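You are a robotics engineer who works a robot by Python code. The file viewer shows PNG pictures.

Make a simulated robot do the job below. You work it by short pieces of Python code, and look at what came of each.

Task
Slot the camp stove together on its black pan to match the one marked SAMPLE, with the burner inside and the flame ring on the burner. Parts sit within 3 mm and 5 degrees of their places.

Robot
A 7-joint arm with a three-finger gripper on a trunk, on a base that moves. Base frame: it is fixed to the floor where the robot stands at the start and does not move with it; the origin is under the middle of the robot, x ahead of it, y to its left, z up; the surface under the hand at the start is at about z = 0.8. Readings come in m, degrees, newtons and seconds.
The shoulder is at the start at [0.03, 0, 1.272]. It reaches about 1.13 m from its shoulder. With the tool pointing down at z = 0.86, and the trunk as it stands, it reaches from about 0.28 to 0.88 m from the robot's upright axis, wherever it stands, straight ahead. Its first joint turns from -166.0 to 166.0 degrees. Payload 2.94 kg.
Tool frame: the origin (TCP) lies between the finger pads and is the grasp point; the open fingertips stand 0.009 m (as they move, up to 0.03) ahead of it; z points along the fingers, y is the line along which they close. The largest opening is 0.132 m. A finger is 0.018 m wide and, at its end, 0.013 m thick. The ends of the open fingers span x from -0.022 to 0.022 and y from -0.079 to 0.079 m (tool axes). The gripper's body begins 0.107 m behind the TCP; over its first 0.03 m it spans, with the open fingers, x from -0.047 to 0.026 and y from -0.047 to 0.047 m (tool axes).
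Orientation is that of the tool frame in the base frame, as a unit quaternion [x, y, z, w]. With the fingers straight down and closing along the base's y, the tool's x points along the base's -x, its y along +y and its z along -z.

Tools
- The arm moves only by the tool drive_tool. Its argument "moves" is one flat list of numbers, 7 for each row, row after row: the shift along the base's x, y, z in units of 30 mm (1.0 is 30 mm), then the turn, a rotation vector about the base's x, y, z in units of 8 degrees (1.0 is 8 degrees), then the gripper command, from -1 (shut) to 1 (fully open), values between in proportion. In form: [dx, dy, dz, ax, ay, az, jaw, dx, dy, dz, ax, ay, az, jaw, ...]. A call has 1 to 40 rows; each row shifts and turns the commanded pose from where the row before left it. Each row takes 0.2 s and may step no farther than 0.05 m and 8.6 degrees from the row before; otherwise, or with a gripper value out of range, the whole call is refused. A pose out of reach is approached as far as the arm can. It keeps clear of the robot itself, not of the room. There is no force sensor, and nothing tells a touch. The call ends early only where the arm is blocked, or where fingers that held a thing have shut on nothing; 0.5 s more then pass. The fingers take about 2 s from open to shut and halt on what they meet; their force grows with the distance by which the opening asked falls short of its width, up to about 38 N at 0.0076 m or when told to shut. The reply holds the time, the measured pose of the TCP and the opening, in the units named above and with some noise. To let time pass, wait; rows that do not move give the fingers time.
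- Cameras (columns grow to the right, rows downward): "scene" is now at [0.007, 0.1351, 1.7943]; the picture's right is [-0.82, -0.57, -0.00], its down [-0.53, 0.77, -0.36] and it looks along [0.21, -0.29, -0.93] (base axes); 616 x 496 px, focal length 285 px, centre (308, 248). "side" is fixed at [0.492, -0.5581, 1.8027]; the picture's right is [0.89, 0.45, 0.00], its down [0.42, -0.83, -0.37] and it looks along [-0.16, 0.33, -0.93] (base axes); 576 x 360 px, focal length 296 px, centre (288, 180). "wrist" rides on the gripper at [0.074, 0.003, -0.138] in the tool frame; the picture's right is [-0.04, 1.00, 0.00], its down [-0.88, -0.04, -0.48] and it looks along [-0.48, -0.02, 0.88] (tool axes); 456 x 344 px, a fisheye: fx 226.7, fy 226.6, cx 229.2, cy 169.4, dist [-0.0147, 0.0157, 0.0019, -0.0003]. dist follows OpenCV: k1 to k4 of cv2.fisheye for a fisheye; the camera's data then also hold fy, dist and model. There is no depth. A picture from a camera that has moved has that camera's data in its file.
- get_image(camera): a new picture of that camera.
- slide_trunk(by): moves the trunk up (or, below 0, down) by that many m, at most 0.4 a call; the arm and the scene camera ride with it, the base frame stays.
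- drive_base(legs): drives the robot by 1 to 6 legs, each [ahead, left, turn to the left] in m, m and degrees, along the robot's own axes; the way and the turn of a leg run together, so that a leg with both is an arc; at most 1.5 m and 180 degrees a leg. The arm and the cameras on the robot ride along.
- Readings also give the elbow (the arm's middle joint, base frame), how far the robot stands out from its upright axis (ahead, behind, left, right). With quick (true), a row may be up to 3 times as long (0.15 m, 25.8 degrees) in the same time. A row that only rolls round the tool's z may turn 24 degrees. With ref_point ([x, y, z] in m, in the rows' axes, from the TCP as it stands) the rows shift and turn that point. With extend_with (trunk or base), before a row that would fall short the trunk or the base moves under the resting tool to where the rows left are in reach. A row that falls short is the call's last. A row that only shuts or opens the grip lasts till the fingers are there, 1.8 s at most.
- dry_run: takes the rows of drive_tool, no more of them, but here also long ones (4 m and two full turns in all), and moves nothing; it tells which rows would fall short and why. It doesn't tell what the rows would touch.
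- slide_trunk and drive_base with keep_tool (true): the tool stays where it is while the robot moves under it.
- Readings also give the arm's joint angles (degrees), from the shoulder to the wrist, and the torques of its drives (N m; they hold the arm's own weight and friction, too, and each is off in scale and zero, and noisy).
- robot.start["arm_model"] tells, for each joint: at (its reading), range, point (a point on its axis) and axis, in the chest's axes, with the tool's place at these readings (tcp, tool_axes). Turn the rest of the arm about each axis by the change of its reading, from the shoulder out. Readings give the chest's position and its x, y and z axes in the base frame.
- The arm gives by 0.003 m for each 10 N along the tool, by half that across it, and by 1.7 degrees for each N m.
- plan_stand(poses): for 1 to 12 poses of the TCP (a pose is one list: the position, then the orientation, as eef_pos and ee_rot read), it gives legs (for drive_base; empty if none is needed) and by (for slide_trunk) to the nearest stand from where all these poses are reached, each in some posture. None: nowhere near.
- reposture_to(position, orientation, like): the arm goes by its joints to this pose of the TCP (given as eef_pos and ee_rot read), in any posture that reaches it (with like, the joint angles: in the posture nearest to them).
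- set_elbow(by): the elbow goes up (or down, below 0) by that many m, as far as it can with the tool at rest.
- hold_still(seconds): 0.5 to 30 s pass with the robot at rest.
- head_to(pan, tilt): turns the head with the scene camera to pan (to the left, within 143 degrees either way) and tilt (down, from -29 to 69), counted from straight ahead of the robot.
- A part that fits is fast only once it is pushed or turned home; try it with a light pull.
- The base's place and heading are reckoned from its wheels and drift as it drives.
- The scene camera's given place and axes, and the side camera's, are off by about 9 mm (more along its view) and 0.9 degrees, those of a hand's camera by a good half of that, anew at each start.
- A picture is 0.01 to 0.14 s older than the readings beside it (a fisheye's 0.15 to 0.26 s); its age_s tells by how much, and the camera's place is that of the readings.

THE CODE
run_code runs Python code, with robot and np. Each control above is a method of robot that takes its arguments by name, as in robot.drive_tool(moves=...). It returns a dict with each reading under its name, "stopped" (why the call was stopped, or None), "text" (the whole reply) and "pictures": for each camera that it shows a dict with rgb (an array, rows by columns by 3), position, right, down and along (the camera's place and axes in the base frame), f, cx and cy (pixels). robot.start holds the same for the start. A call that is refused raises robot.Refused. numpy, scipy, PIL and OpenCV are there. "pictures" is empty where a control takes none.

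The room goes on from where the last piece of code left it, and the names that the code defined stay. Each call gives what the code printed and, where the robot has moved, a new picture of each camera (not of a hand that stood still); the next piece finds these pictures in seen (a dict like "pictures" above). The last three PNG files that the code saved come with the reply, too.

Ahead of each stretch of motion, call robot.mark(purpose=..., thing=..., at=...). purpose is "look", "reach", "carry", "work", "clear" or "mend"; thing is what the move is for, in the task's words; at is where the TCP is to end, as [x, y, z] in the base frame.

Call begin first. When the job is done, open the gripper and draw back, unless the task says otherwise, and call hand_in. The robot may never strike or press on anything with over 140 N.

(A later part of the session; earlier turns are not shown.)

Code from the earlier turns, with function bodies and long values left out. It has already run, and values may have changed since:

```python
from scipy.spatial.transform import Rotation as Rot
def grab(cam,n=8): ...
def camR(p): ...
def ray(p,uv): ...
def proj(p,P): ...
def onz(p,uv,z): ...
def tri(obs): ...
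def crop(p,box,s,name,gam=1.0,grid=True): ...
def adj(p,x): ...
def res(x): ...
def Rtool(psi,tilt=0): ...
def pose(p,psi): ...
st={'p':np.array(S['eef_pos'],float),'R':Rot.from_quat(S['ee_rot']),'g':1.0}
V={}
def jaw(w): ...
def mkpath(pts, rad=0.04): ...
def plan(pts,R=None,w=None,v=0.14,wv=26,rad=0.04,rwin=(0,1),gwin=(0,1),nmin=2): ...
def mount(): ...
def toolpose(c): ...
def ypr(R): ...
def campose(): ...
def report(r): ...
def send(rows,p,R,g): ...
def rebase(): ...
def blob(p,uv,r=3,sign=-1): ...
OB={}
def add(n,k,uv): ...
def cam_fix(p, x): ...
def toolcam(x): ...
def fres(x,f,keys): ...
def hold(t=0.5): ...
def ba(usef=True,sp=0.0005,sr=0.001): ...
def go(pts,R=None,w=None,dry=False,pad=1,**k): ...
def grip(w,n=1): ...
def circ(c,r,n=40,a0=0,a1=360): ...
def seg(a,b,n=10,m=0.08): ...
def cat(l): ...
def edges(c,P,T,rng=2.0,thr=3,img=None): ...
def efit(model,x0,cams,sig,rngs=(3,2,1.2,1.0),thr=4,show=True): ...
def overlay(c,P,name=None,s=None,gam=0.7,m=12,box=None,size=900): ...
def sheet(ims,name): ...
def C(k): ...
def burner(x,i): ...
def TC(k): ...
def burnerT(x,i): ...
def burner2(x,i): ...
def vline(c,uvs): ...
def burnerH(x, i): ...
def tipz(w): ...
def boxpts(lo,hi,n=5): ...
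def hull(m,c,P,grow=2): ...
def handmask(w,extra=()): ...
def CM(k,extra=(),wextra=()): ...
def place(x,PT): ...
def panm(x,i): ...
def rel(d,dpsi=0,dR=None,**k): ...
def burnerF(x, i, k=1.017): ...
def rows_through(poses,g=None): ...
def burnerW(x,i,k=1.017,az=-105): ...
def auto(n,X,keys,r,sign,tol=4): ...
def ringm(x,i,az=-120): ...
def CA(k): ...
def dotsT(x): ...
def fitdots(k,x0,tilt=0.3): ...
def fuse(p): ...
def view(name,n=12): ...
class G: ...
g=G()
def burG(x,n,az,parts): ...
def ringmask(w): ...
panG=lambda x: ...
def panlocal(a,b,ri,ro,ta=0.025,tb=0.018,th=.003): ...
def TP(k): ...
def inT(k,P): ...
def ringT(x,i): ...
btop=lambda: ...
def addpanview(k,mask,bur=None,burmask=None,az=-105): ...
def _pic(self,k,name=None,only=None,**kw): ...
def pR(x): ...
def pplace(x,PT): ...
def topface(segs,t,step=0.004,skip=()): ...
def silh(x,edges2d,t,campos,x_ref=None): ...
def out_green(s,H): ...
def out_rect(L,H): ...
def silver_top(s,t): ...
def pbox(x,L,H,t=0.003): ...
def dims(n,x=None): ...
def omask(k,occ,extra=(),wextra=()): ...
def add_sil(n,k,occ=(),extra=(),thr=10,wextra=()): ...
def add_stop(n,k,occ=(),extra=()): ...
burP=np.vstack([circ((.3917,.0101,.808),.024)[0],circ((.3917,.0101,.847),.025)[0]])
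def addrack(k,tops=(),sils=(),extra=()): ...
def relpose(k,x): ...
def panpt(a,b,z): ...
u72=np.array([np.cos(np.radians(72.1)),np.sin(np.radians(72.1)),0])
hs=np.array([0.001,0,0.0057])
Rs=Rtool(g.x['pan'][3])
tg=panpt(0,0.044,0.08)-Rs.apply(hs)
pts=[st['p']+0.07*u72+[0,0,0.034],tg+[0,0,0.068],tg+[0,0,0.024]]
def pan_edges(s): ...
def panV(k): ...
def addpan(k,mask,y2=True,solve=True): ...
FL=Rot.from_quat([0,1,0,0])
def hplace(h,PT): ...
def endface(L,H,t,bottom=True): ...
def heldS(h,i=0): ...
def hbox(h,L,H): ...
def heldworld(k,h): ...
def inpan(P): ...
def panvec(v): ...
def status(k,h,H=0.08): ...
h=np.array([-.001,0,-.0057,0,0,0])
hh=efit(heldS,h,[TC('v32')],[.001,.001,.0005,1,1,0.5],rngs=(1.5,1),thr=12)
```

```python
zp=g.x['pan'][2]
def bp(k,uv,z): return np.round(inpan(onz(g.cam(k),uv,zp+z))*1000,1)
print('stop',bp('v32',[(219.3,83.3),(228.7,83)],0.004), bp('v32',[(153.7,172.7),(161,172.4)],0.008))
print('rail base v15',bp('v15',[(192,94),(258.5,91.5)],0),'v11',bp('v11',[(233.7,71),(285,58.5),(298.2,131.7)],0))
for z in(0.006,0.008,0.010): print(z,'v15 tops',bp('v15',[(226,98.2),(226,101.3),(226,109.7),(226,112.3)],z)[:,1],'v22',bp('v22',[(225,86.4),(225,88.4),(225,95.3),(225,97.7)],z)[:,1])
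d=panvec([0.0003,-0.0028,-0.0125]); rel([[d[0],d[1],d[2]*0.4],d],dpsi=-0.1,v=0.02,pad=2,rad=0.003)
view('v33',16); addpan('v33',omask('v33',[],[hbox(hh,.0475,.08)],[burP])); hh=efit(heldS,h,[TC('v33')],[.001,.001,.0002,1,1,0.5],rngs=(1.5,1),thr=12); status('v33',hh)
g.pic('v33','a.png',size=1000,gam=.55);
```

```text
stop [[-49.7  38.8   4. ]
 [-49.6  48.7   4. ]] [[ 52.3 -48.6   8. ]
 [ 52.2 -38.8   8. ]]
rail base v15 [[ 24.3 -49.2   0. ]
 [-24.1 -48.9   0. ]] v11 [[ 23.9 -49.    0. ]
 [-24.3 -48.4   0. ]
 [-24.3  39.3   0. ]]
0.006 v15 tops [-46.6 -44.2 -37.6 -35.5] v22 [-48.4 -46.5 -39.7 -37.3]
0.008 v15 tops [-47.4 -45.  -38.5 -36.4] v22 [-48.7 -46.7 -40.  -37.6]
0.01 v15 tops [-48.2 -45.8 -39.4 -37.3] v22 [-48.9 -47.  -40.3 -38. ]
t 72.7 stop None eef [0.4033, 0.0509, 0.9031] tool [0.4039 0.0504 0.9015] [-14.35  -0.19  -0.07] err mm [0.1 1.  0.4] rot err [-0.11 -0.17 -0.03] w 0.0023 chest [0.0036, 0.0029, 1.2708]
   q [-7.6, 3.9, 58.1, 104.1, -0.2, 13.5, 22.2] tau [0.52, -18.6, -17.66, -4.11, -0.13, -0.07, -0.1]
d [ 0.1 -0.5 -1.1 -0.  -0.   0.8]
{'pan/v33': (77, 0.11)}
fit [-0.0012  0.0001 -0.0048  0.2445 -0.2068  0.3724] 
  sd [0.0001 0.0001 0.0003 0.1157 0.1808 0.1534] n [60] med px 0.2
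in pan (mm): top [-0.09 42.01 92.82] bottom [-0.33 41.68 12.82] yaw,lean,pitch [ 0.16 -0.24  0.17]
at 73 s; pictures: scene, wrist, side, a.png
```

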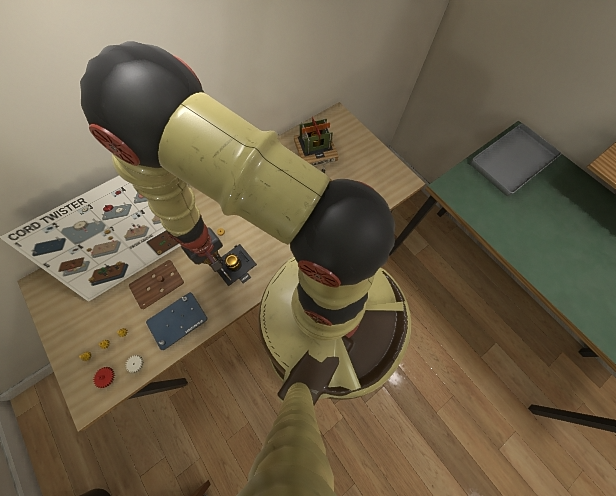

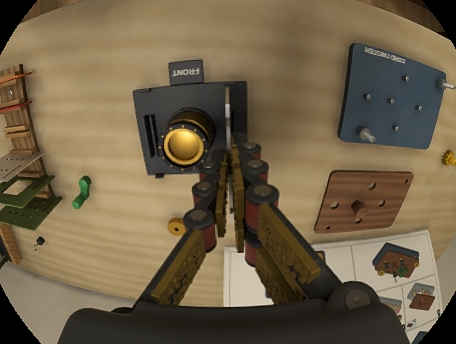

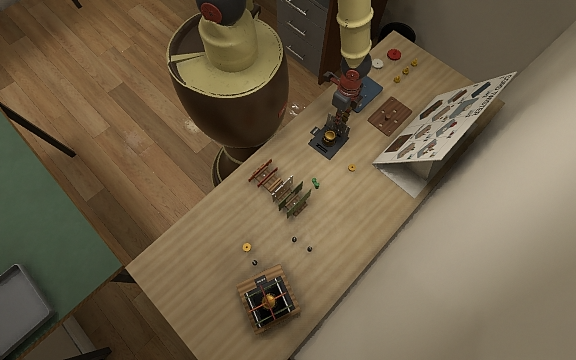

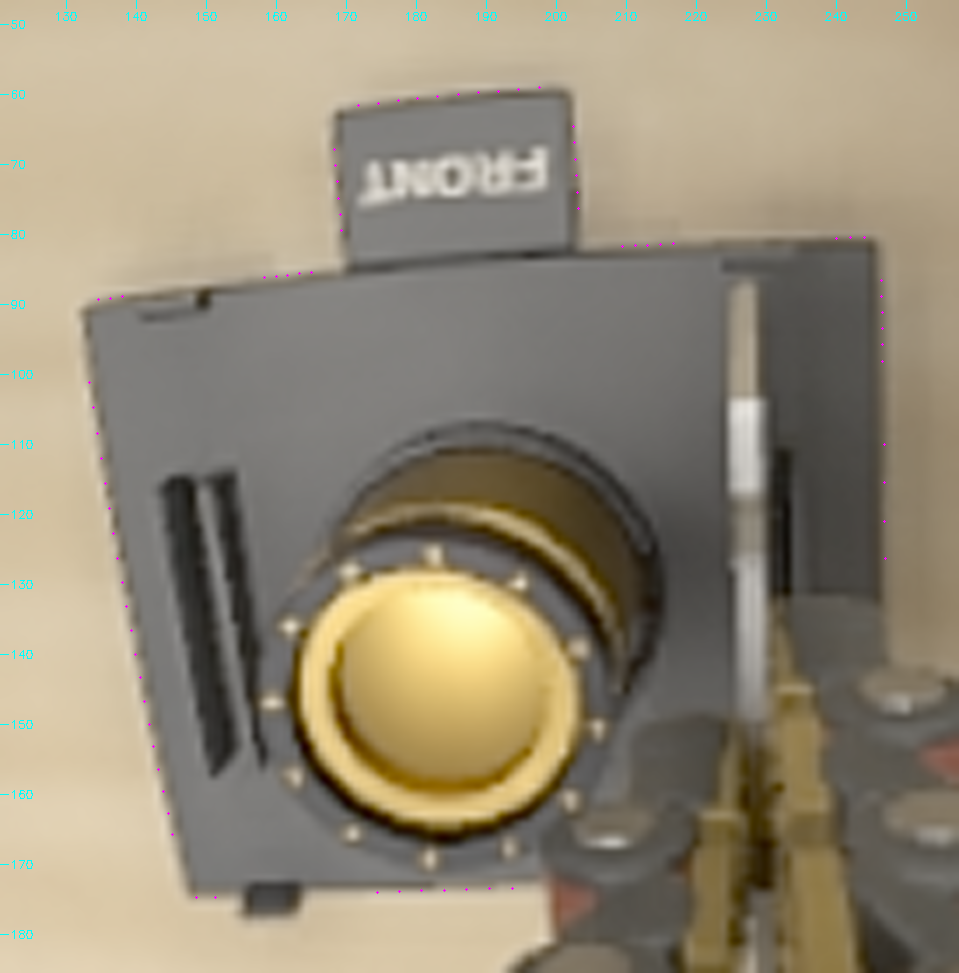

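```python
def steps(lst,dpsi=0,pad=2):
    p0=st['p'].copy(); R=Rot.from_euler('z',dpsi,degrees=True)*st['R']
    return send(*rows_through([(p0+panvec(np.array(a)/1000),R) for a in list(lst)+[lst[-1]]*pad]))
def cmderr(k): print('true-cmd (pan axes, mm)',np.round((inpan(TP(k)[0])-inpan(V[k]['cp']))*1000,2))
steps([(0.1,1.1,0.3),(0.2,2.1,0.3),(0.2,2.1,-0.5),(0.2,2.1,-2),(0.2,2.1,-3.5)])
view('v34',16); addpan('v34',omask('v34',[],[hbox(hh,.0475,.08)],[burP])); hh=efit(heldS,h,[TC('v34')],[.001,.001,.0002,1,1,0.5],rngs=(1.5,1),thr=12); status('v34',hh)
for k in('v32','v33','v34'): cmderr(k)
g.pic('v34','a.png',size=1000,gam=.55);
```

```text
t 74.5 stop None eef [0.4048, 0.0532, 0.897] tool [0.4039 0.053  0.8967] [-14.38  -0.26  -0.05] err mm [-0.5  1.6 -0.9] rot err [-0.11 -0.24 -0.06] w 0.0023 chest [0.0037, 0.003, 1.2707]
   q [-7.9, 4.5, 58.4, 103.6, -0.3, 13.2, 22.5] tau [0.23, -19.04, -17.89, -3.77, 0.04, 0.05, -0.1]
d [ 0.8 -1.  -0.2 -0.4 -0.  -0.7]
{'pan/v34': (77, 0.18)}
fit [-0.0012  0.0001 -0.0047  0.2823 -0.0914  0.4272] 
  sd [0.0001 0.0001 0.0003 0.1093 0.1455 0.1547] n [59] med px 0.15
in pan (mm): top [ 0.89 44.08 88.33] bottom [ 0.65 43.9   8.33] yaw,lean,pitch [ 0.09 -0.13  0.17]
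true-cmd (pan axes, mm) [ 0.13  3.12 -0.08]
true-cmd (pan axes, mm) [-0.23  0.79  0.2 ]
true-cmd (pan axes, mm) [ 0.64  0.74 -0.94]
at 75 s; pictures: scene, wrist, side, a.png
```

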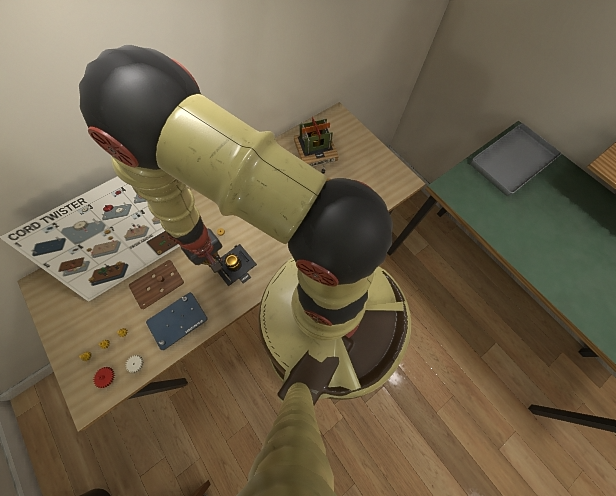

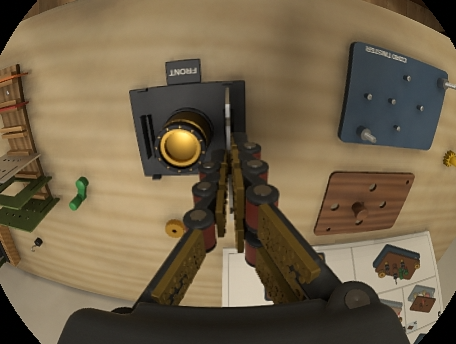

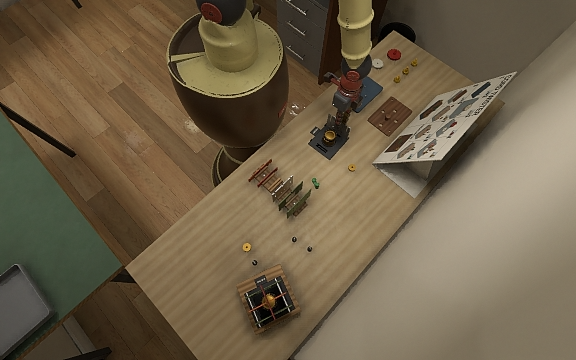

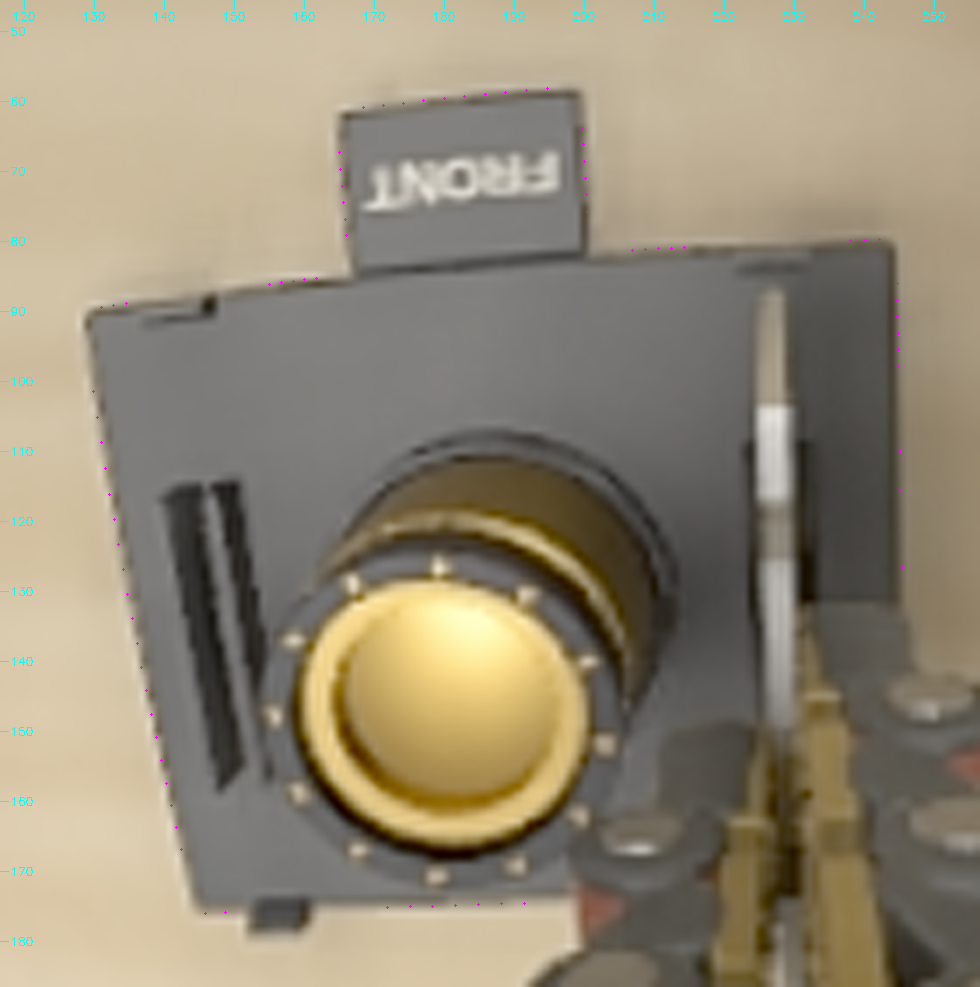

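```python
steps([(-0.3,0,-1.5),(-0.4,0,-4),(-0.4,0,-6.5),(-0.4,0,-8.3),(-0.4,0,-9.3)])
view('v35',16); addpan('v35',omask('v35',[],[hbox(hh,.0475,.08)],[burP])); hh=efit(heldS,h,[TC('v35')],[.001,.001,.0002,1,1,0.5],rngs=(1.5,1),thr=12); status('v35',hh); cmderr('v35')
g.pic('v35','a.png',size=1000,gam=.55);
```

```text
t 76.0 stop None eef [0.4037, 0.053, 0.8898] tool [0.4038 0.0528 0.8902] [-14.42   0.03  -0.14] err mm [-0.3  1.3  1.9] rot err [-0.13  0.06 -0.1 ] w 0.0023 chest [0.0049, 0.0012, 1.2707]
   q [-8.0, 5.7, 58.7, 102.6, -0.3, 12.8, 22.6] tau [0.65, -18.03, -16.72, -3.71, -0.1, -0.34, -0.14]
d [ 1.3 -0.6 -0.9 -0.1 -0.9 -0.4]
{'pan/v35': (74, 0.1)}
fit [-0.0014  0.     -0.0043  0.1657 -0.0292  0.7097] 
  sd [0.0001 0.0001 0.0003 0.1211 0.1403 0.1576] n [58] med px 0.12
in pan (mm): top [ 0.57 44.18 81.23] bottom [-0.37 44.03  1.24] yaw,lean,pitch [ 0.01 -0.11  0.68]
true-cmd (pan axes, mm) [0.91 0.95 0.86]
at 76 s; pictures: scene, wrist, side, a.png
```

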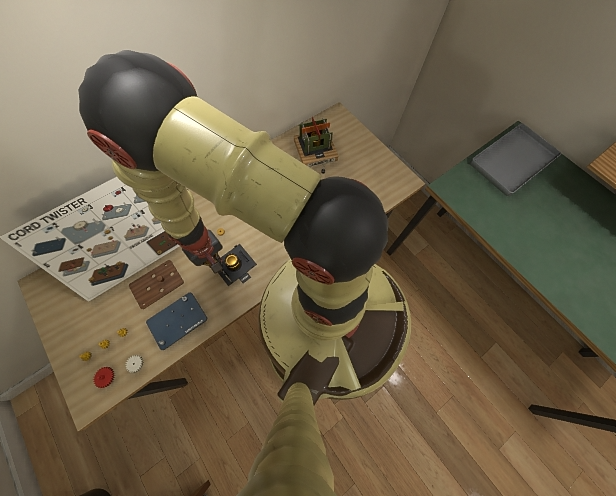

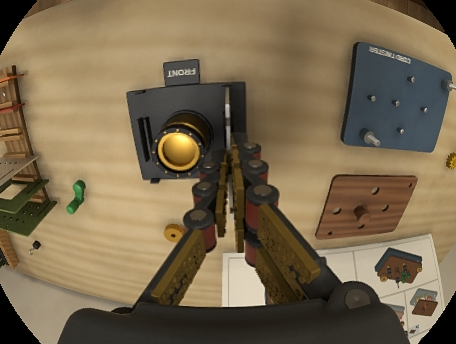

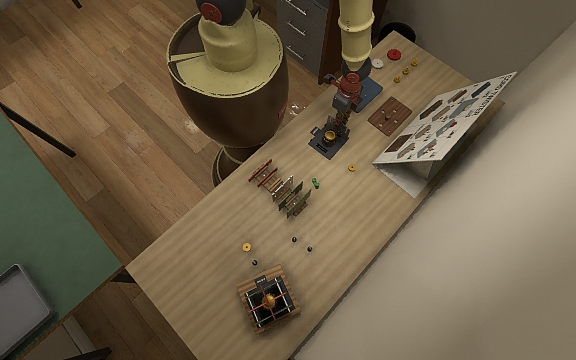

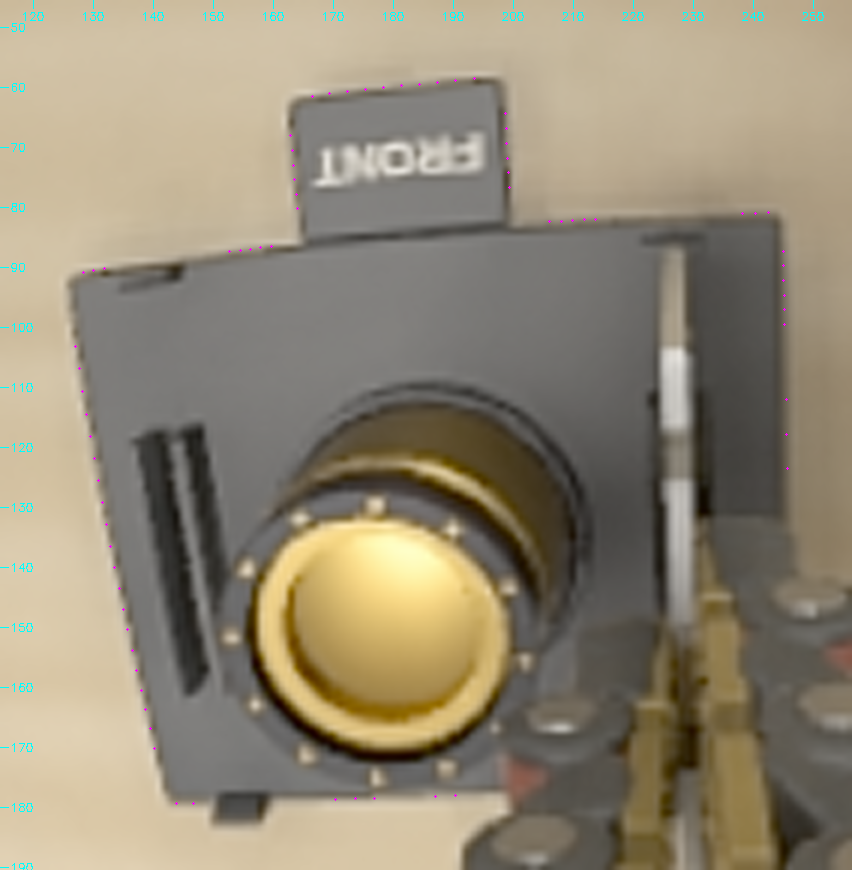

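```python
robot.mark(purpose='work',thing='first silver side wall',at=[float(a) for a in st['p']+[0,0,-0.003]])
steps([(0,0,-1.5),(0,0,-3)])
view('v36',16); addpan('v36',omask('v36',[],[hbox(hh,.0475,.08)],[burP])); hh=efit(heldS,h,[TC('v36')],[.001,.001,.0002,1,1,0.5],rngs=(1.5,1),thr=12); status('v36',hh); cmderr('v36')
steps([(0,0,2.5),(0,0,5),(0,0,6.8)])
view('v37',16); addpan('v37',omask('v37',[],[hbox(hh,.0475,.08)],[burP])); hh=efit(heldS,h,[TC('v37')],[.001,.001,.0002,1,1,0.5],rngs=(1.5,1),thr=12); status('v37',hh); cmderr('v37')
print([OB['y2'].get(k) for k in('v35','v36','v37')])
sheet([crop(V[k],(200,70,260,140),8,None,.55) for k in('v35','v36','v37')],'a.png')
```

```text
t 76.9 stop None eef [0.4037, 0.0529, 0.8897] tool [0.4038 0.0527 0.8902] [-14.42   0.02  -0.09] err mm [-0.2  1.2  4.9] rot err [-0.08  0.05 -0.09] w 0.0023 chest [0.0025, 0.0025, 1.2701]
   q [-7.9, 5.9, 58.7, 102.5, -0.1, 12.8, 22.4] tau [0.23, -14.92, -14.65, -3.32, -0.13, -0.46, -0.12]
d [ 1.3 -0.5 -0.8 -0.1 -0.8 -0.5]
{'pan/v36': (74, 0.11)}
fit [-0.0015  0.0001 -0.0042  0.2012 -0.1334  0.8284] 
  sd [0.0001 0.0001 0.0003 0.1005 0.1466 0.1591] n [58] med px 0.15
in pan (mm): top [ 0.54 44.27 81.34] bottom [-0.57 44.02  1.35] yaw,lean,pitch [ 0.05 -0.18  0.8 ]
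true-cmd (pan axes, mm) [0.92 0.98 3.92]
t 78.0 stop None eef [0.4042, 0.0527, 0.8918] tool [0.4042 0.0517 0.8919] [-14.39   0.01  -0.11] err mm [ 0.2  0.2 -0.2] rot err [-0.1   0.04 -0.07] w 0.0023 chest [0.0047, 0.0023, 1.2701]
   q [-7.8, 5.3, 58.6, 103.0, 0.2, 12.9, 21.9] tau [0.47, -18.49, -17.55, -4.07, -0.11, 0.05, -0.14]
d [ 0.8 -0.6 -0.7 -0.3 -0.6 -0.9]
{'pan/v37': (75, 0.1)}
fit [-0.0012  0.0001 -0.0049  0.2315 -0.0765  0.3912] 
  sd [0.0001 0.0001 0.0003 0.1082 0.143  0.1552] n [58] med px 0.14
in pan (mm): top [ 0.94 43.48 82.66] bottom [ 0.43 43.33  2.66] yaw,lean,pitch [ 0.07 -0.1   0.36]
true-cmd (pan axes, mm) [ 1.02  0.21 -0.9 ]
[None, None, None]
at 78 s; pictures: scene, wrist, side, a.png
```

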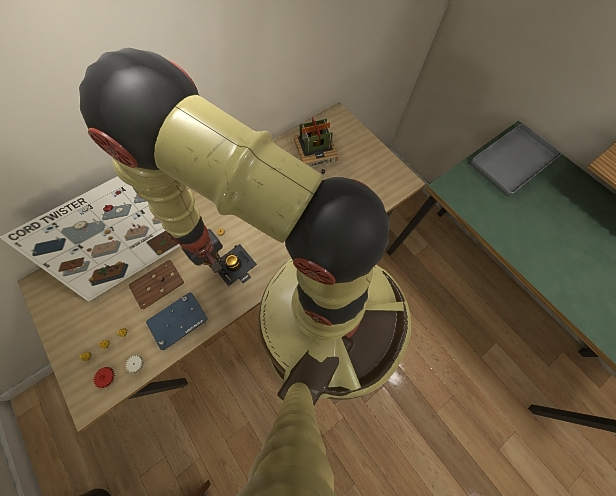

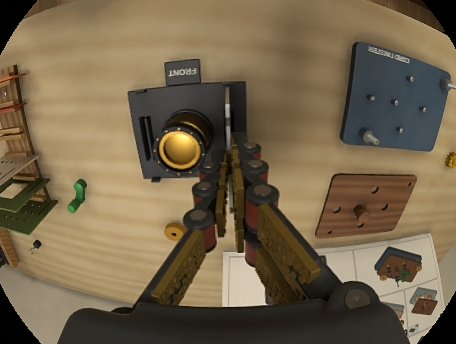

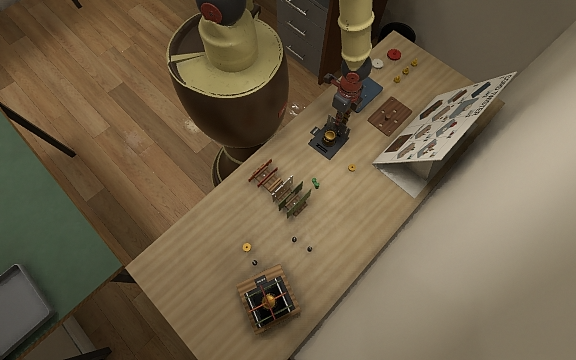

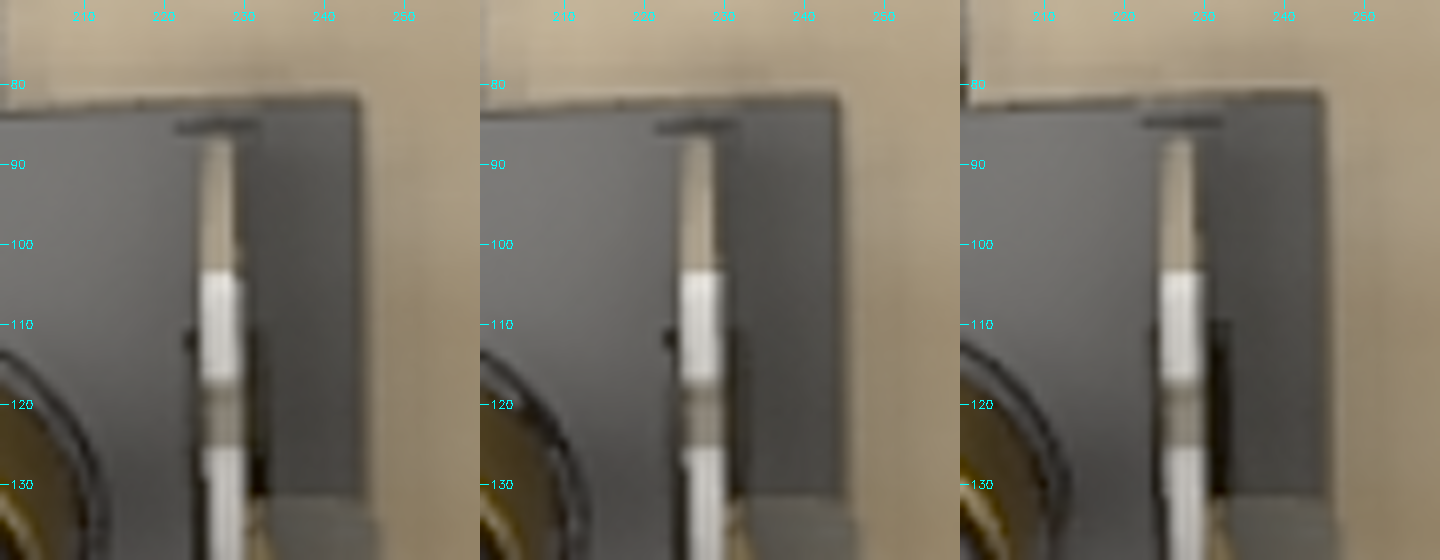

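```python
steps([(-0.3,0.1,-1.2),(-0.5,0.2,-2.6)],pad=0)
robot.mark(purpose='clear',thing='first silver side wall',at=[float(a) for a in st['p']+[0,0,0.045]])
grip(0.021)
rel([0,0,0.04],v=0.06,pad=2)
view('v38',12)
robot.mark(purpose='reach',thing='second silver side wall',at=[0.331,-0.2545,0.894])
s2=g.x['s2']; print(s2)
go([st['p']+[-0.005,-0.02,0.02],(s2[0],s2[1],0.95),(s2[0]-0.0002,s2[1]-0.0005,0.925)],Rtool(72.05),v=0.13,rwin=(0.05,0.9),pad=2,rad=0.025)
view('v39',12); addrack('v39',['s2'],[('g1',[]),('g2',['g1']),('org',[]),('red',[])]); print(relpose('v39',g.x['s2'])); cmderr('v39')
crop(V['v38'],(110,50,290,235),6,'a.png',0.55); g.pic('v39','b.png',size=1100,gam=.8);
```

```text
t 78.7 stop None eef [0.4033, 0.0525, 0.8907] tool [0.4033 0.0534 0.89  ] [-14.32  -0.01  -0.11] err mm [-0.3  1.5  0.6] rot err [-0.11  0.02  0.01] w 0.0023 chest [0.0049, 0.0024, 1.2701]
   q [-8.0, 5.5, 58.7, 102.9, -0.1, 12.6, 22.4] tau [0.81, -19.86, -17.45, -3.39, -0.03, -0.04, -0.13]
t 79.7 stop None eef [0.4035, 0.0528, 0.8903] tool [0.4035 0.0537 0.8896] [-14.32   0.01  -0.17] err mm [-0.1  1.8  0.1] rot err [-0.16  0.06 -0.  ] w 0.0208 chest [0.0048, 0.0023, 1.2702]
   q [-8.1, 5.7, 58.7, 102.8, -0.3, 12.7, 22.7] tau [1.0, -19.12, -17.08, -3.31, 0.07, -0.08, -0.17]
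t 81.0 stop None eef [0.4034, 0.0523, 0.9293] tool [0.4049 0.0527 0.9301] [-14.28   0.06  -0.08] err mm [1.3 0.9 0.6] rot err [-0.07  0.08  0.04] w 0.0208 chest [0.0046, 0.0023, 1.2701]
   q [-7.9, 1.0, 55.9, 106.2, -0.2, 16.8, 22.5] tau [0.6, -17.43, -17.85, -4.8, -0.07, 0.03, -0.19]
[ 0.3312 -0.2542  0.8881 72.1592 -0.491 ]
t 85.7 stop None eef [0.3312, -0.2554, 0.9259] tool [ 0.3306 -0.2544  0.9263] [72.05 -0.03 -0.05] err mm [-0.4  0.3  1.3] rot err [ 0.01 -0.06  0.  ] w 0.0208 chest [0.0038, -0.0005, 1.2707]
   q [40.4, 3.8, 54.3, 104.5, 0.3, 17.2, -112.8] tau [0.79, -18.76, -18.15, -4.64, -0.09, 0.02, -0.15]
d [ 0.1 -0.5 -0.   0.3  1.1 -0.3]
{'s2top/v39': (31, 0.28), 'g1sil/v39': (30, 0.18), 'g2sil/v39': (57, 0.1), 'orgsil/v39': (20, 1.26), 'redsil/v39': (15, 0.17)}
(array([-0.0012,  0.0001,  0.038 ]), array([-0.14,  0.02, -0.  ]))
true-cmd (pan axes, mm) [ 0.09 -0.71  1.02]
at 86 s; pictures: scene, wrist, side, a.png, b.png
```

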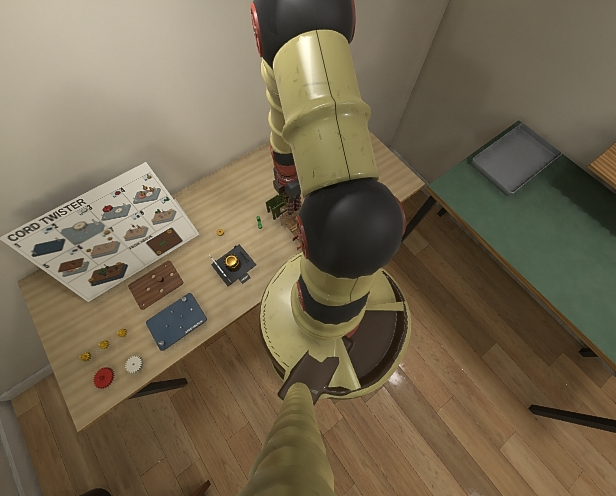

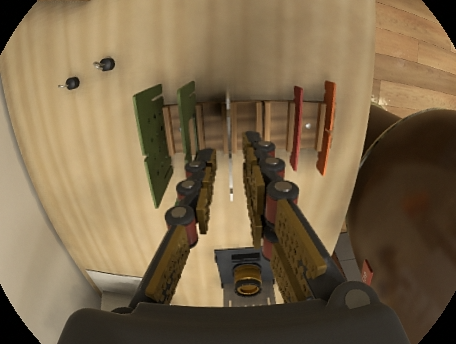

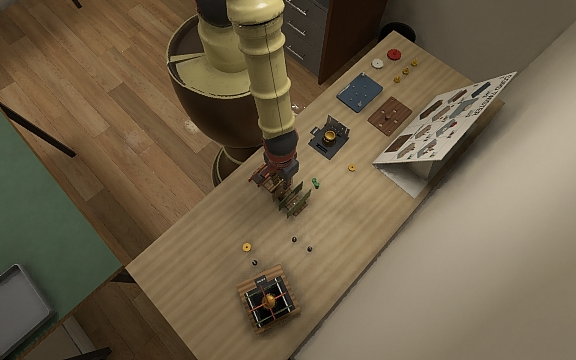

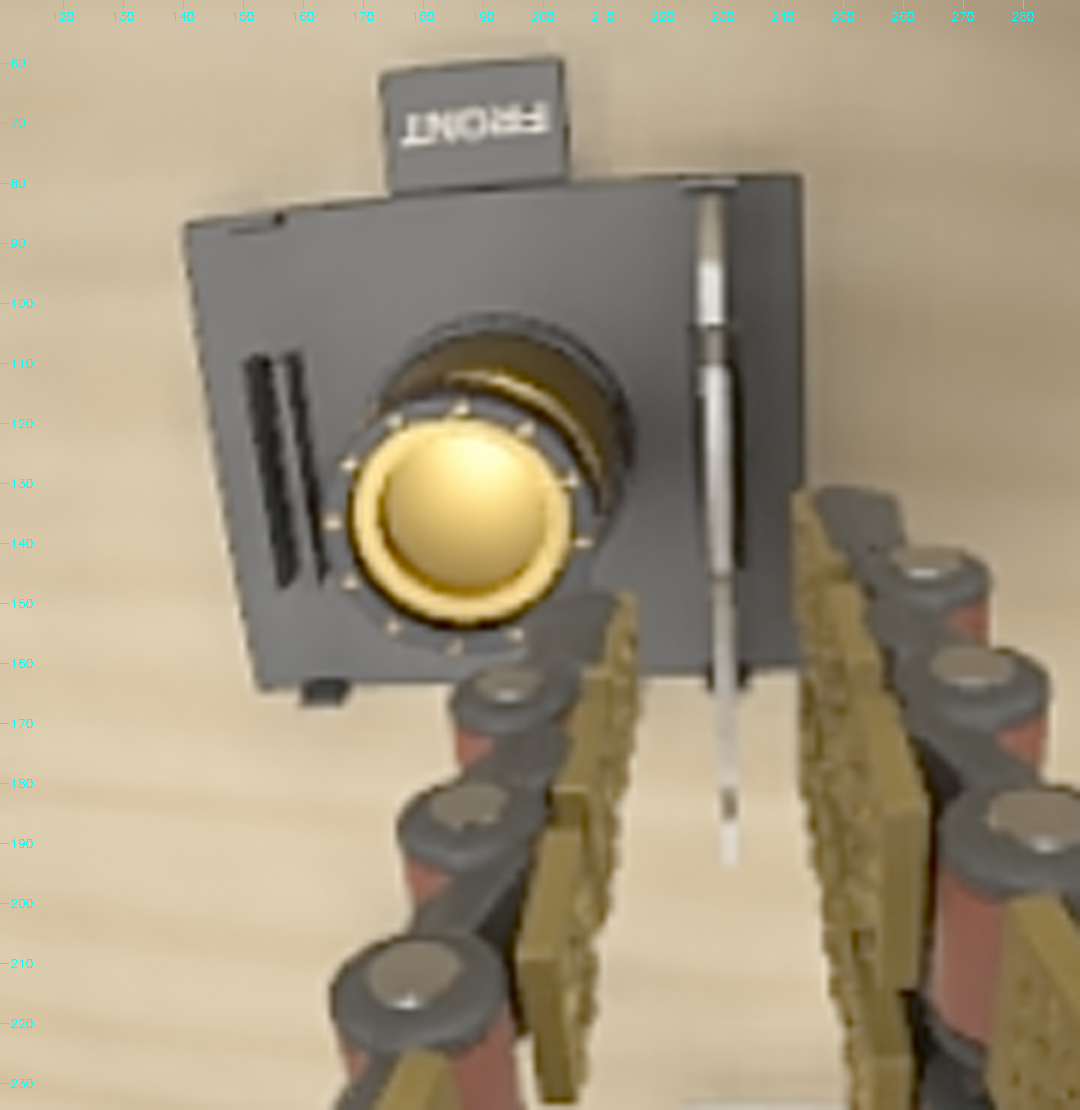

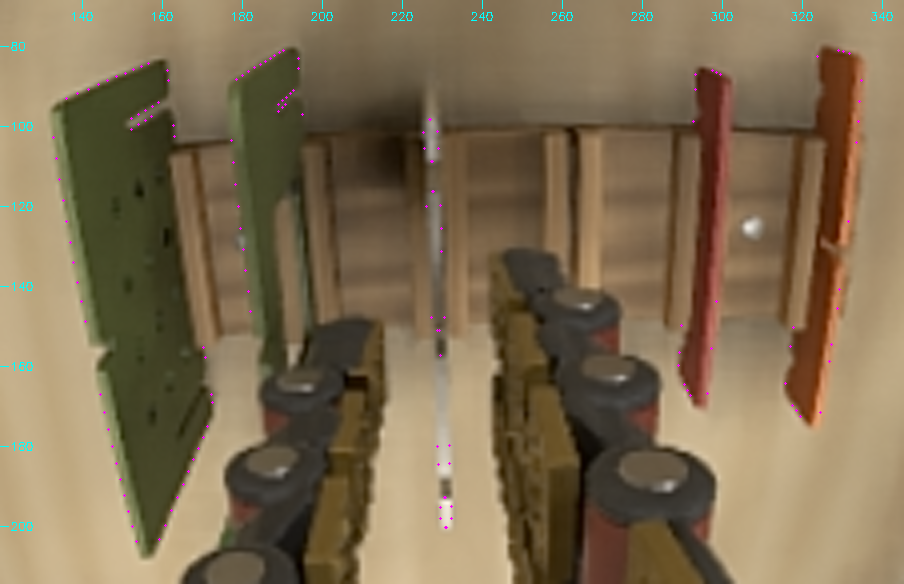

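```python
g.solve((2.5,1.5,1),free=['org','red','bar']); g.show('org','red','bar')
go([(s2[0]-0.0001,s2[1]-0.0003,0.894)],Rtool(72.1),v=0.05,pad=2)
SIL=[('g1',[]),('g2',['g1']),('org',[]),('red',[])]
view('v40',12); addrack('v40',['s2'],SIL); e,_=relpose('v40',g.x['s2']); print(e,_)
if abs(e[1])<0.0009:
    grip(0.0,2); view('v41',12); addrack('v41',[],SIL); print(relpose('v41',g.x['s2']))
    e=relpose('v41',g.x['s2'])[0]; h=np.array([-e[0],0,-e[2],0,0,0]); hh=efit(heldS,h,[TC('v41')],[.001,.001,.0005,1,1,0.5],rngs=(1.5,1),thr=12)
```

```text
org [ 0.2253 -0.2215  0.8358 72.2404  6.6681] sd [0.0002 0.0003 0.0005 0.0653 0.3055]
red [ 0.261  -0.2334  0.8358 72.3464  6.2216] sd [0.0002 0.0004 0.0005 0.0881 0.2128]
bar [0.0558 0.0477 0.0271] sd [0.0002 0.0004 0.0005]
t 86.9 stop None eef [0.3318, -0.2536, 0.8949] tool [ 0.3329 -0.2543  0.8942] [72.09 -0.04 -0.05] err mm [1.7 0.3 0.2] rot err [ 0.02 -0.06 -0.01] w 0.0208 chest [0.004, -0.0007, 1.2707]
   q [40.2, 7.6, 56.2, 101.9, 0.4, 14.0, -112.7] tau [0.3, -20.34, -17.73, -3.8, -0.09, -0.01, -0.13]
d [ 0.2 -0.1  0.3  1.4  1.4  0.5]
{'s2top/v40': (35, 0.24), 'g1sil/v40': (29, 0.18), 'g2sil/v40': (57, 0.11), 'orgsil/v40': (28, 0.11), 'redsil/v40': (30, 0.16)}
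[0.0008 0.0009 0.0069] [-0.07 -0.01  0.06]
t 88.1 stop None eef [0.3316, -0.2546, 0.8939] tool [ 0.3331 -0.2546  0.8942] [72.14 -0.1   0.03] err mm [ 2.  -0.1  0.2] rot err [ 0.1  -0.01  0.04] w 0.0023 chest [0.004, -0.0007, 1.2707]
   q [40.3, 7.7, 56.2, 101.8, 0.4, 14.1, -112.8] tau [0.9, -19.4, -17.66, -3.65, -0.07, 0.0, -0.07]
d [-0.4  0.9  0.5  0.1  0.2 -0.1]
{'g1sil/v41': (36, 0.11), 'g2sil/v41': (57, 0.1), 'orgsil/v41': (28, 0.1), 'redsil/v41': (29, 0.18)}
(array([0.0007, 0.0005, 0.0064]), array([-0.07, -0.07,  0.03]))
fit [-0.0009 -0.0001 -0.0057  0.2558  0.3655 -0.0927] 
  sd [0.0003 0.0001 0.0007 0.1431 0.3785 0.4419] n [50] med px 0.24
at 88 s; pictures: scene, wrist, side
```

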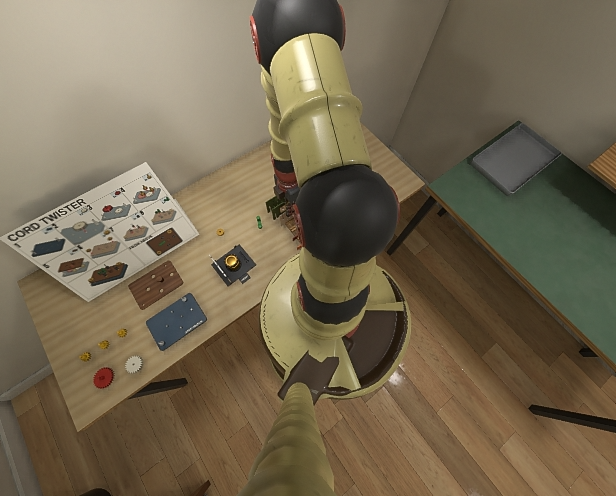

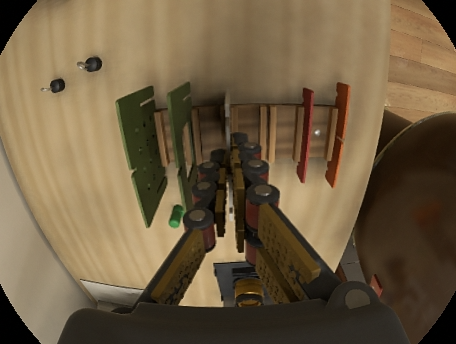

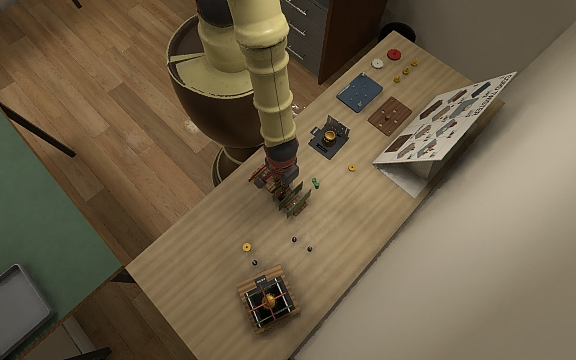

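```python
for n in('org','red'): g.x[n][4]=0; g.sg[n][4]=0.5; g.x[n][2]=g.m[n][2]=0.843
g.x['bar'][2]=g.m['bar'][2]=0.034
OFF=np.array([0.5,0.7,-0.6])/1000   # steady true-minus-commanded offset, pan axes
Rs=Rtool(g.x['pan'][3]-0.1); tg=panpt(0,-0.0439,0.08)-Rs.apply([0.0008,0,0.0062])-panvec(OFF); print(tg)
robot.mark(purpose='carry',thing='second silver side wall',at=[float(a) for a in tg])
pts=[st['p']+[0,0,0.048],st['p']+0.08*u72+[0,0,0.06],tg+[0,0,0.062],tg+[0,0,0.02]]
go(pts,Rs,v=0.11,rwin=(0.45,0.92),pad=2,rad=0.022)
view('v42',16); hh=efit(heldS,h,[TC('v42')],[.001,.001,.0001,1,1,0.5],rngs=(1.5,1),thr=12)
S1box=pbox(np.r_[panpt(0,.044,.08),g.x['pan'][3],0],.0475,.08)
addpan('v42',omask('v42',[],[hbox(hh,.0475,.08)],[burP,S1box])); status('v42',hh); cmderr('v42')
g.pic('v42','a.png',size=1100,gam=.55,m=40);
```

```text
[ 0.3817 -0.0334  0.8904]
t 95.3 stop None eef [0.3823, -0.0321, 0.9106] tool [ 0.3824 -0.0331  0.9093] [-14.4    0.32   0.  ] err mm [ 0.7  0.3 -1.1] rot err [ 0.08  0.31 -0.08] w 0.0023 chest [0.0043, 0.0007, 1.2669]
   q [5.5, 1.8, 56.6, 108.7, 0.8, 13.0, 8.1] tau [0.21, -17.43, -17.21, -4.1, 0.02, -0.07, -0.14]
fit [-0.0006  0.0001 -0.0064  0.22   -0.2041 -0.4893] 
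  sd [0.0001 0.0001 0.0001 0.0879 0.2052 0.3132] n [61] med px 0.22
d [ 0.8  1.6 -0.2  1.1 -1.  -0.2]
{'pan/v42': (59, 0.11)}
in pan (mm): top [  0.59 -41.66  99.85] bottom [  0.85 -41.73  19.85] yaw,lean,pitch [ 0.05 -0.05 -0.19]
true-cmd (pan axes, mm) [ 0.91  2.87 -0.58]
at 95 s; pictures: scene, wrist, side, a.png
```

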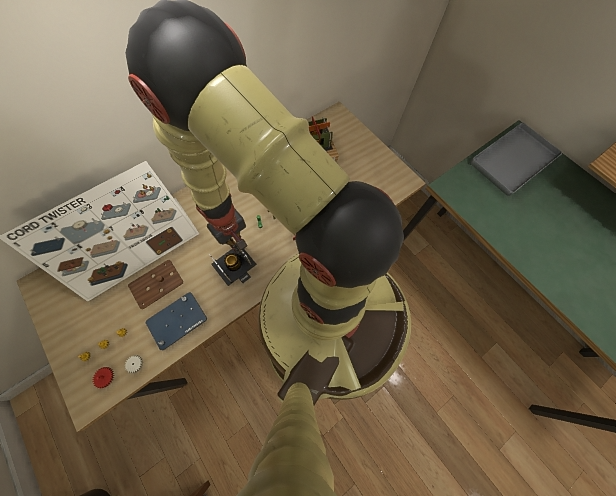

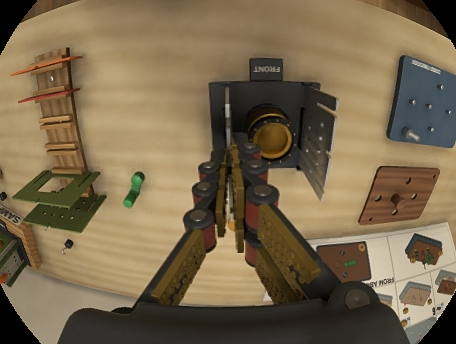

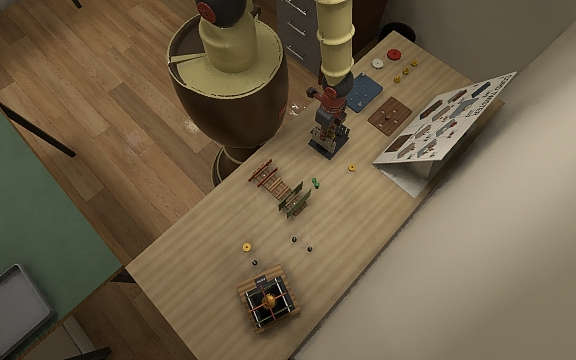

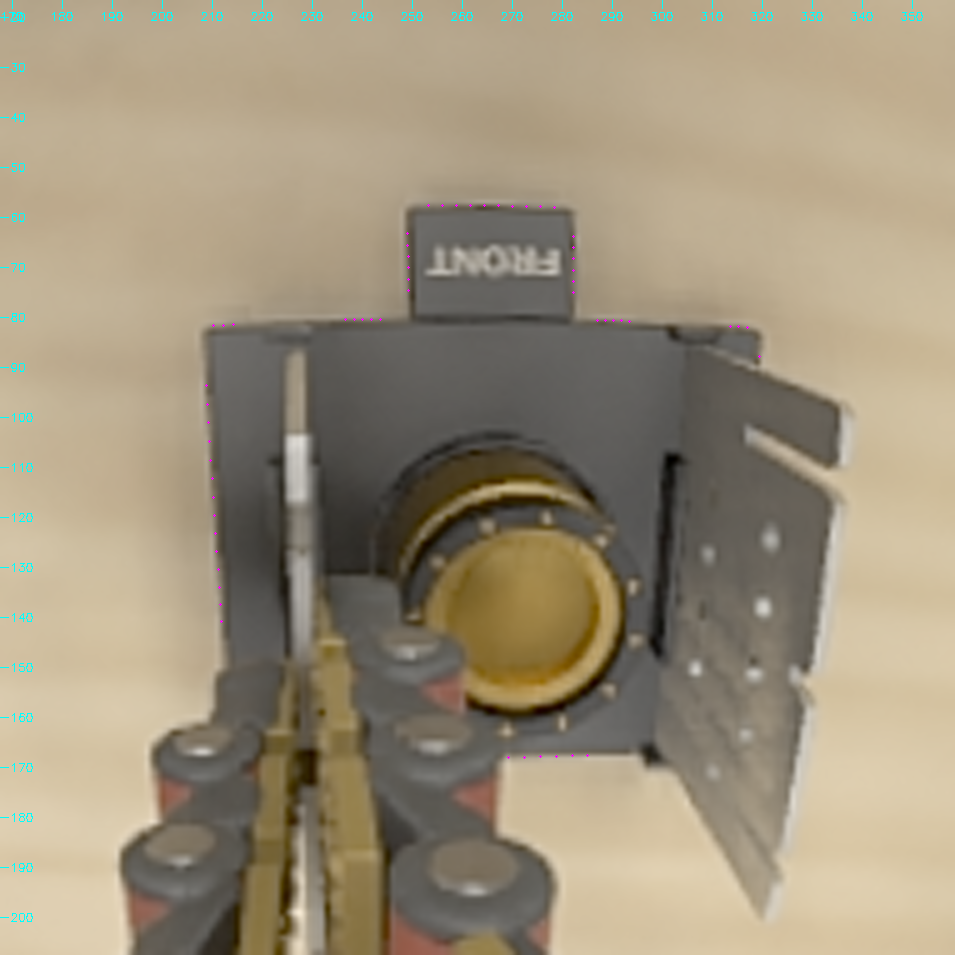

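```python
def chk(k,held,h0,L,H,occ,n=14):
    global hh
    view(k,n); hh=efit(held,h0,[TC(k)],[.001,.001,.0001,1,1,0.5],rngs=(1.5,1),thr=12)
    addpan(k,omask(k,[],[hbox(hh,L,H)],occ)); cmderr(k); return status(k,hh,H)
steps([(-0.2,-0.3,-1.5),(-0.4,-0.6,-4.5),(-0.4,-0.6,-7)])
b,e=chk('v43',heldS,h,.0475,.08,[burP,S1box])
g.pic('v43','a.png',size=900,gam=.55,m=20);
```

```text
t 96.3 stop None eef [0.3827, -0.0337, 0.9027] tool [ 0.3822 -0.0335  0.9025] [-14.32   0.33   0.02] err mm [ 1.   0.3 -0.9] rot err [0.1  0.31 0.01] w 0.0023 chest [0.0044, 0.0007, 1.2669]
   q [5.6, 2.6, 57.1, 108.2, 0.7, 12.2, 8.1] tau [0.26, -17.68, -17.17, -3.1, -0.14, -0.07, -0.11]
fit [-0.0006  0.     -0.0064  0.161  -0.2303 -0.545 ] 
  sd [0.0001 0.0001 0.0001 0.1125 0.2128 0.293 ] n [61] med px 0.22
d [ 0.5  0.5 -0.7  0.3 -0.1 -0.1]
{'pan/v43': (59, 0.1)}
true-cmd (pan axes, mm) [ 1.63  1.16 -1.51]
in pan (mm): top [  0.89 -44.01  91.92] bottom [  1.19 -44.32  11.92] yaw,lean,pitch [ 0.09 -0.22 -0.21]
at 96 s; pictures: scene, wrist, side, a.png
```

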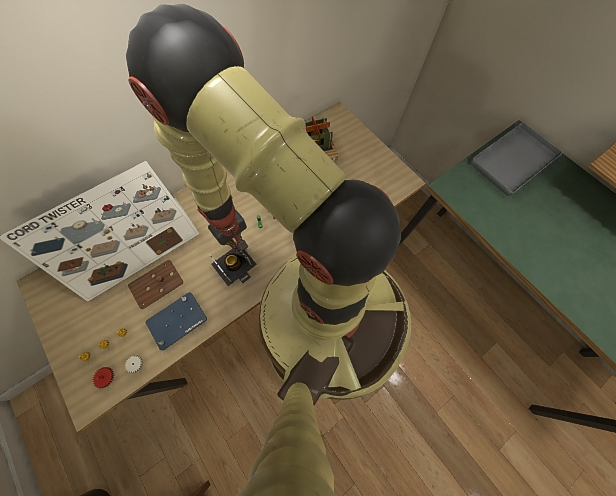

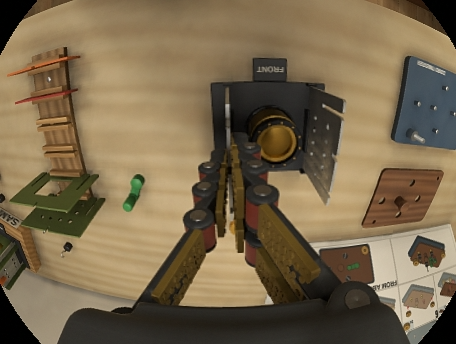

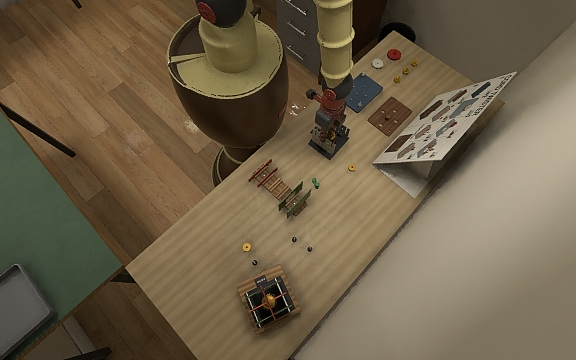

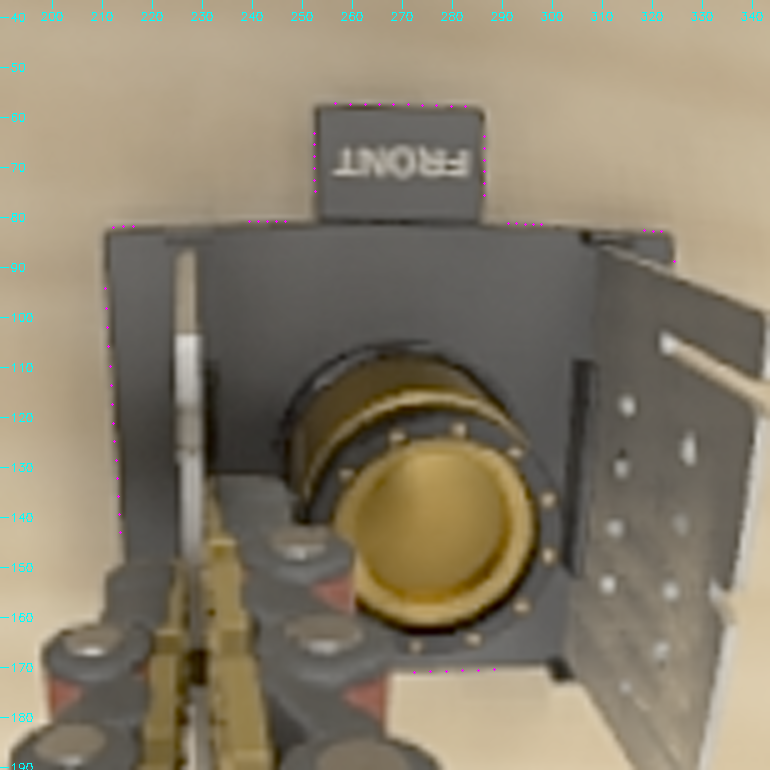

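```python
addpan('v38',omask('v38',[],[],[burP,S1box]))
g.par('S1',np.r_[panpt(0,.044,.08),g.x['pan'][3],0],[.001,.001,.0005,1,1])
for k in('v38','v42','v43'): add_stop('S1',k)
g.solve((2,1),free=['S1']); print('S1',inpan(g.x['S1'][:3])*1000,g.x['S1'][3:]); g.stats('S1top')
steps([(-0.7,0.3,-0.8),(-0.8,0.3,-2.5),(-0.8,0.3,-5),(-0.8,0.3,-8),(-0.8,0.3,-11),(-0.8,0.3,-12.8),(-0.8,0.3,-13.6)])
b,e=chk('v44',heldS,h,.0475,.08,[burP,S1box])
g.pic('v44','a.png',size=900,gam=.55,m=20);
```

```text
d [ 0.6 -0.7 -1.1 -0.2 -0.3  0.2]
{'pan/v38': (74, 0.11)}
S1 [ 0.0368 44.2106 79.9055] [-14.388   -0.1436]
{'S1top/v38': (38, 0.16), 'S1top/v42': (27, 0.21), 'S1top/v43': (27, 0.18)}
t 98.5 stop None eef [0.3818, -0.0318, 0.8898] tool [ 0.3816 -0.0316  0.8912] [-14.33  -0.12  -0.05] err mm [1.1 1.7 1.4] rot err [-0.08 -0.1  -0.  ] w 0.0023 chest [0.0046, 0.0006, 1.2669]
   q [5.4, 4.0, 58.2, 107.3, 0.2, 10.2, 8.8] tau [0.66, -17.12, -15.68, -1.88, 0.1, 0.55, -0.19]
fit [-0.0005  0.     -0.0064  0.1584 -0.2185 -0.9321] 
  sd [0.0001 0.0001 0.0001 0.1007 0.2206 0.4238] n [59] med px 0.22
d [ 0.5 -0.3 -0.7 -0.3 -0.2 -0.6]
{'pan/v44': (57, 0.16)}
true-cmd (pan axes, mm) [ 1.4   1.61 -0.05]
in pan (mm): top [ -0.03 -43.29  79.77] bottom [  1.45 -43.64  -0.22] yaw,lean,pitch [ 0.01 -0.26 -1.07]
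at 99 s; pictures: scene, wrist, side, a.png
```

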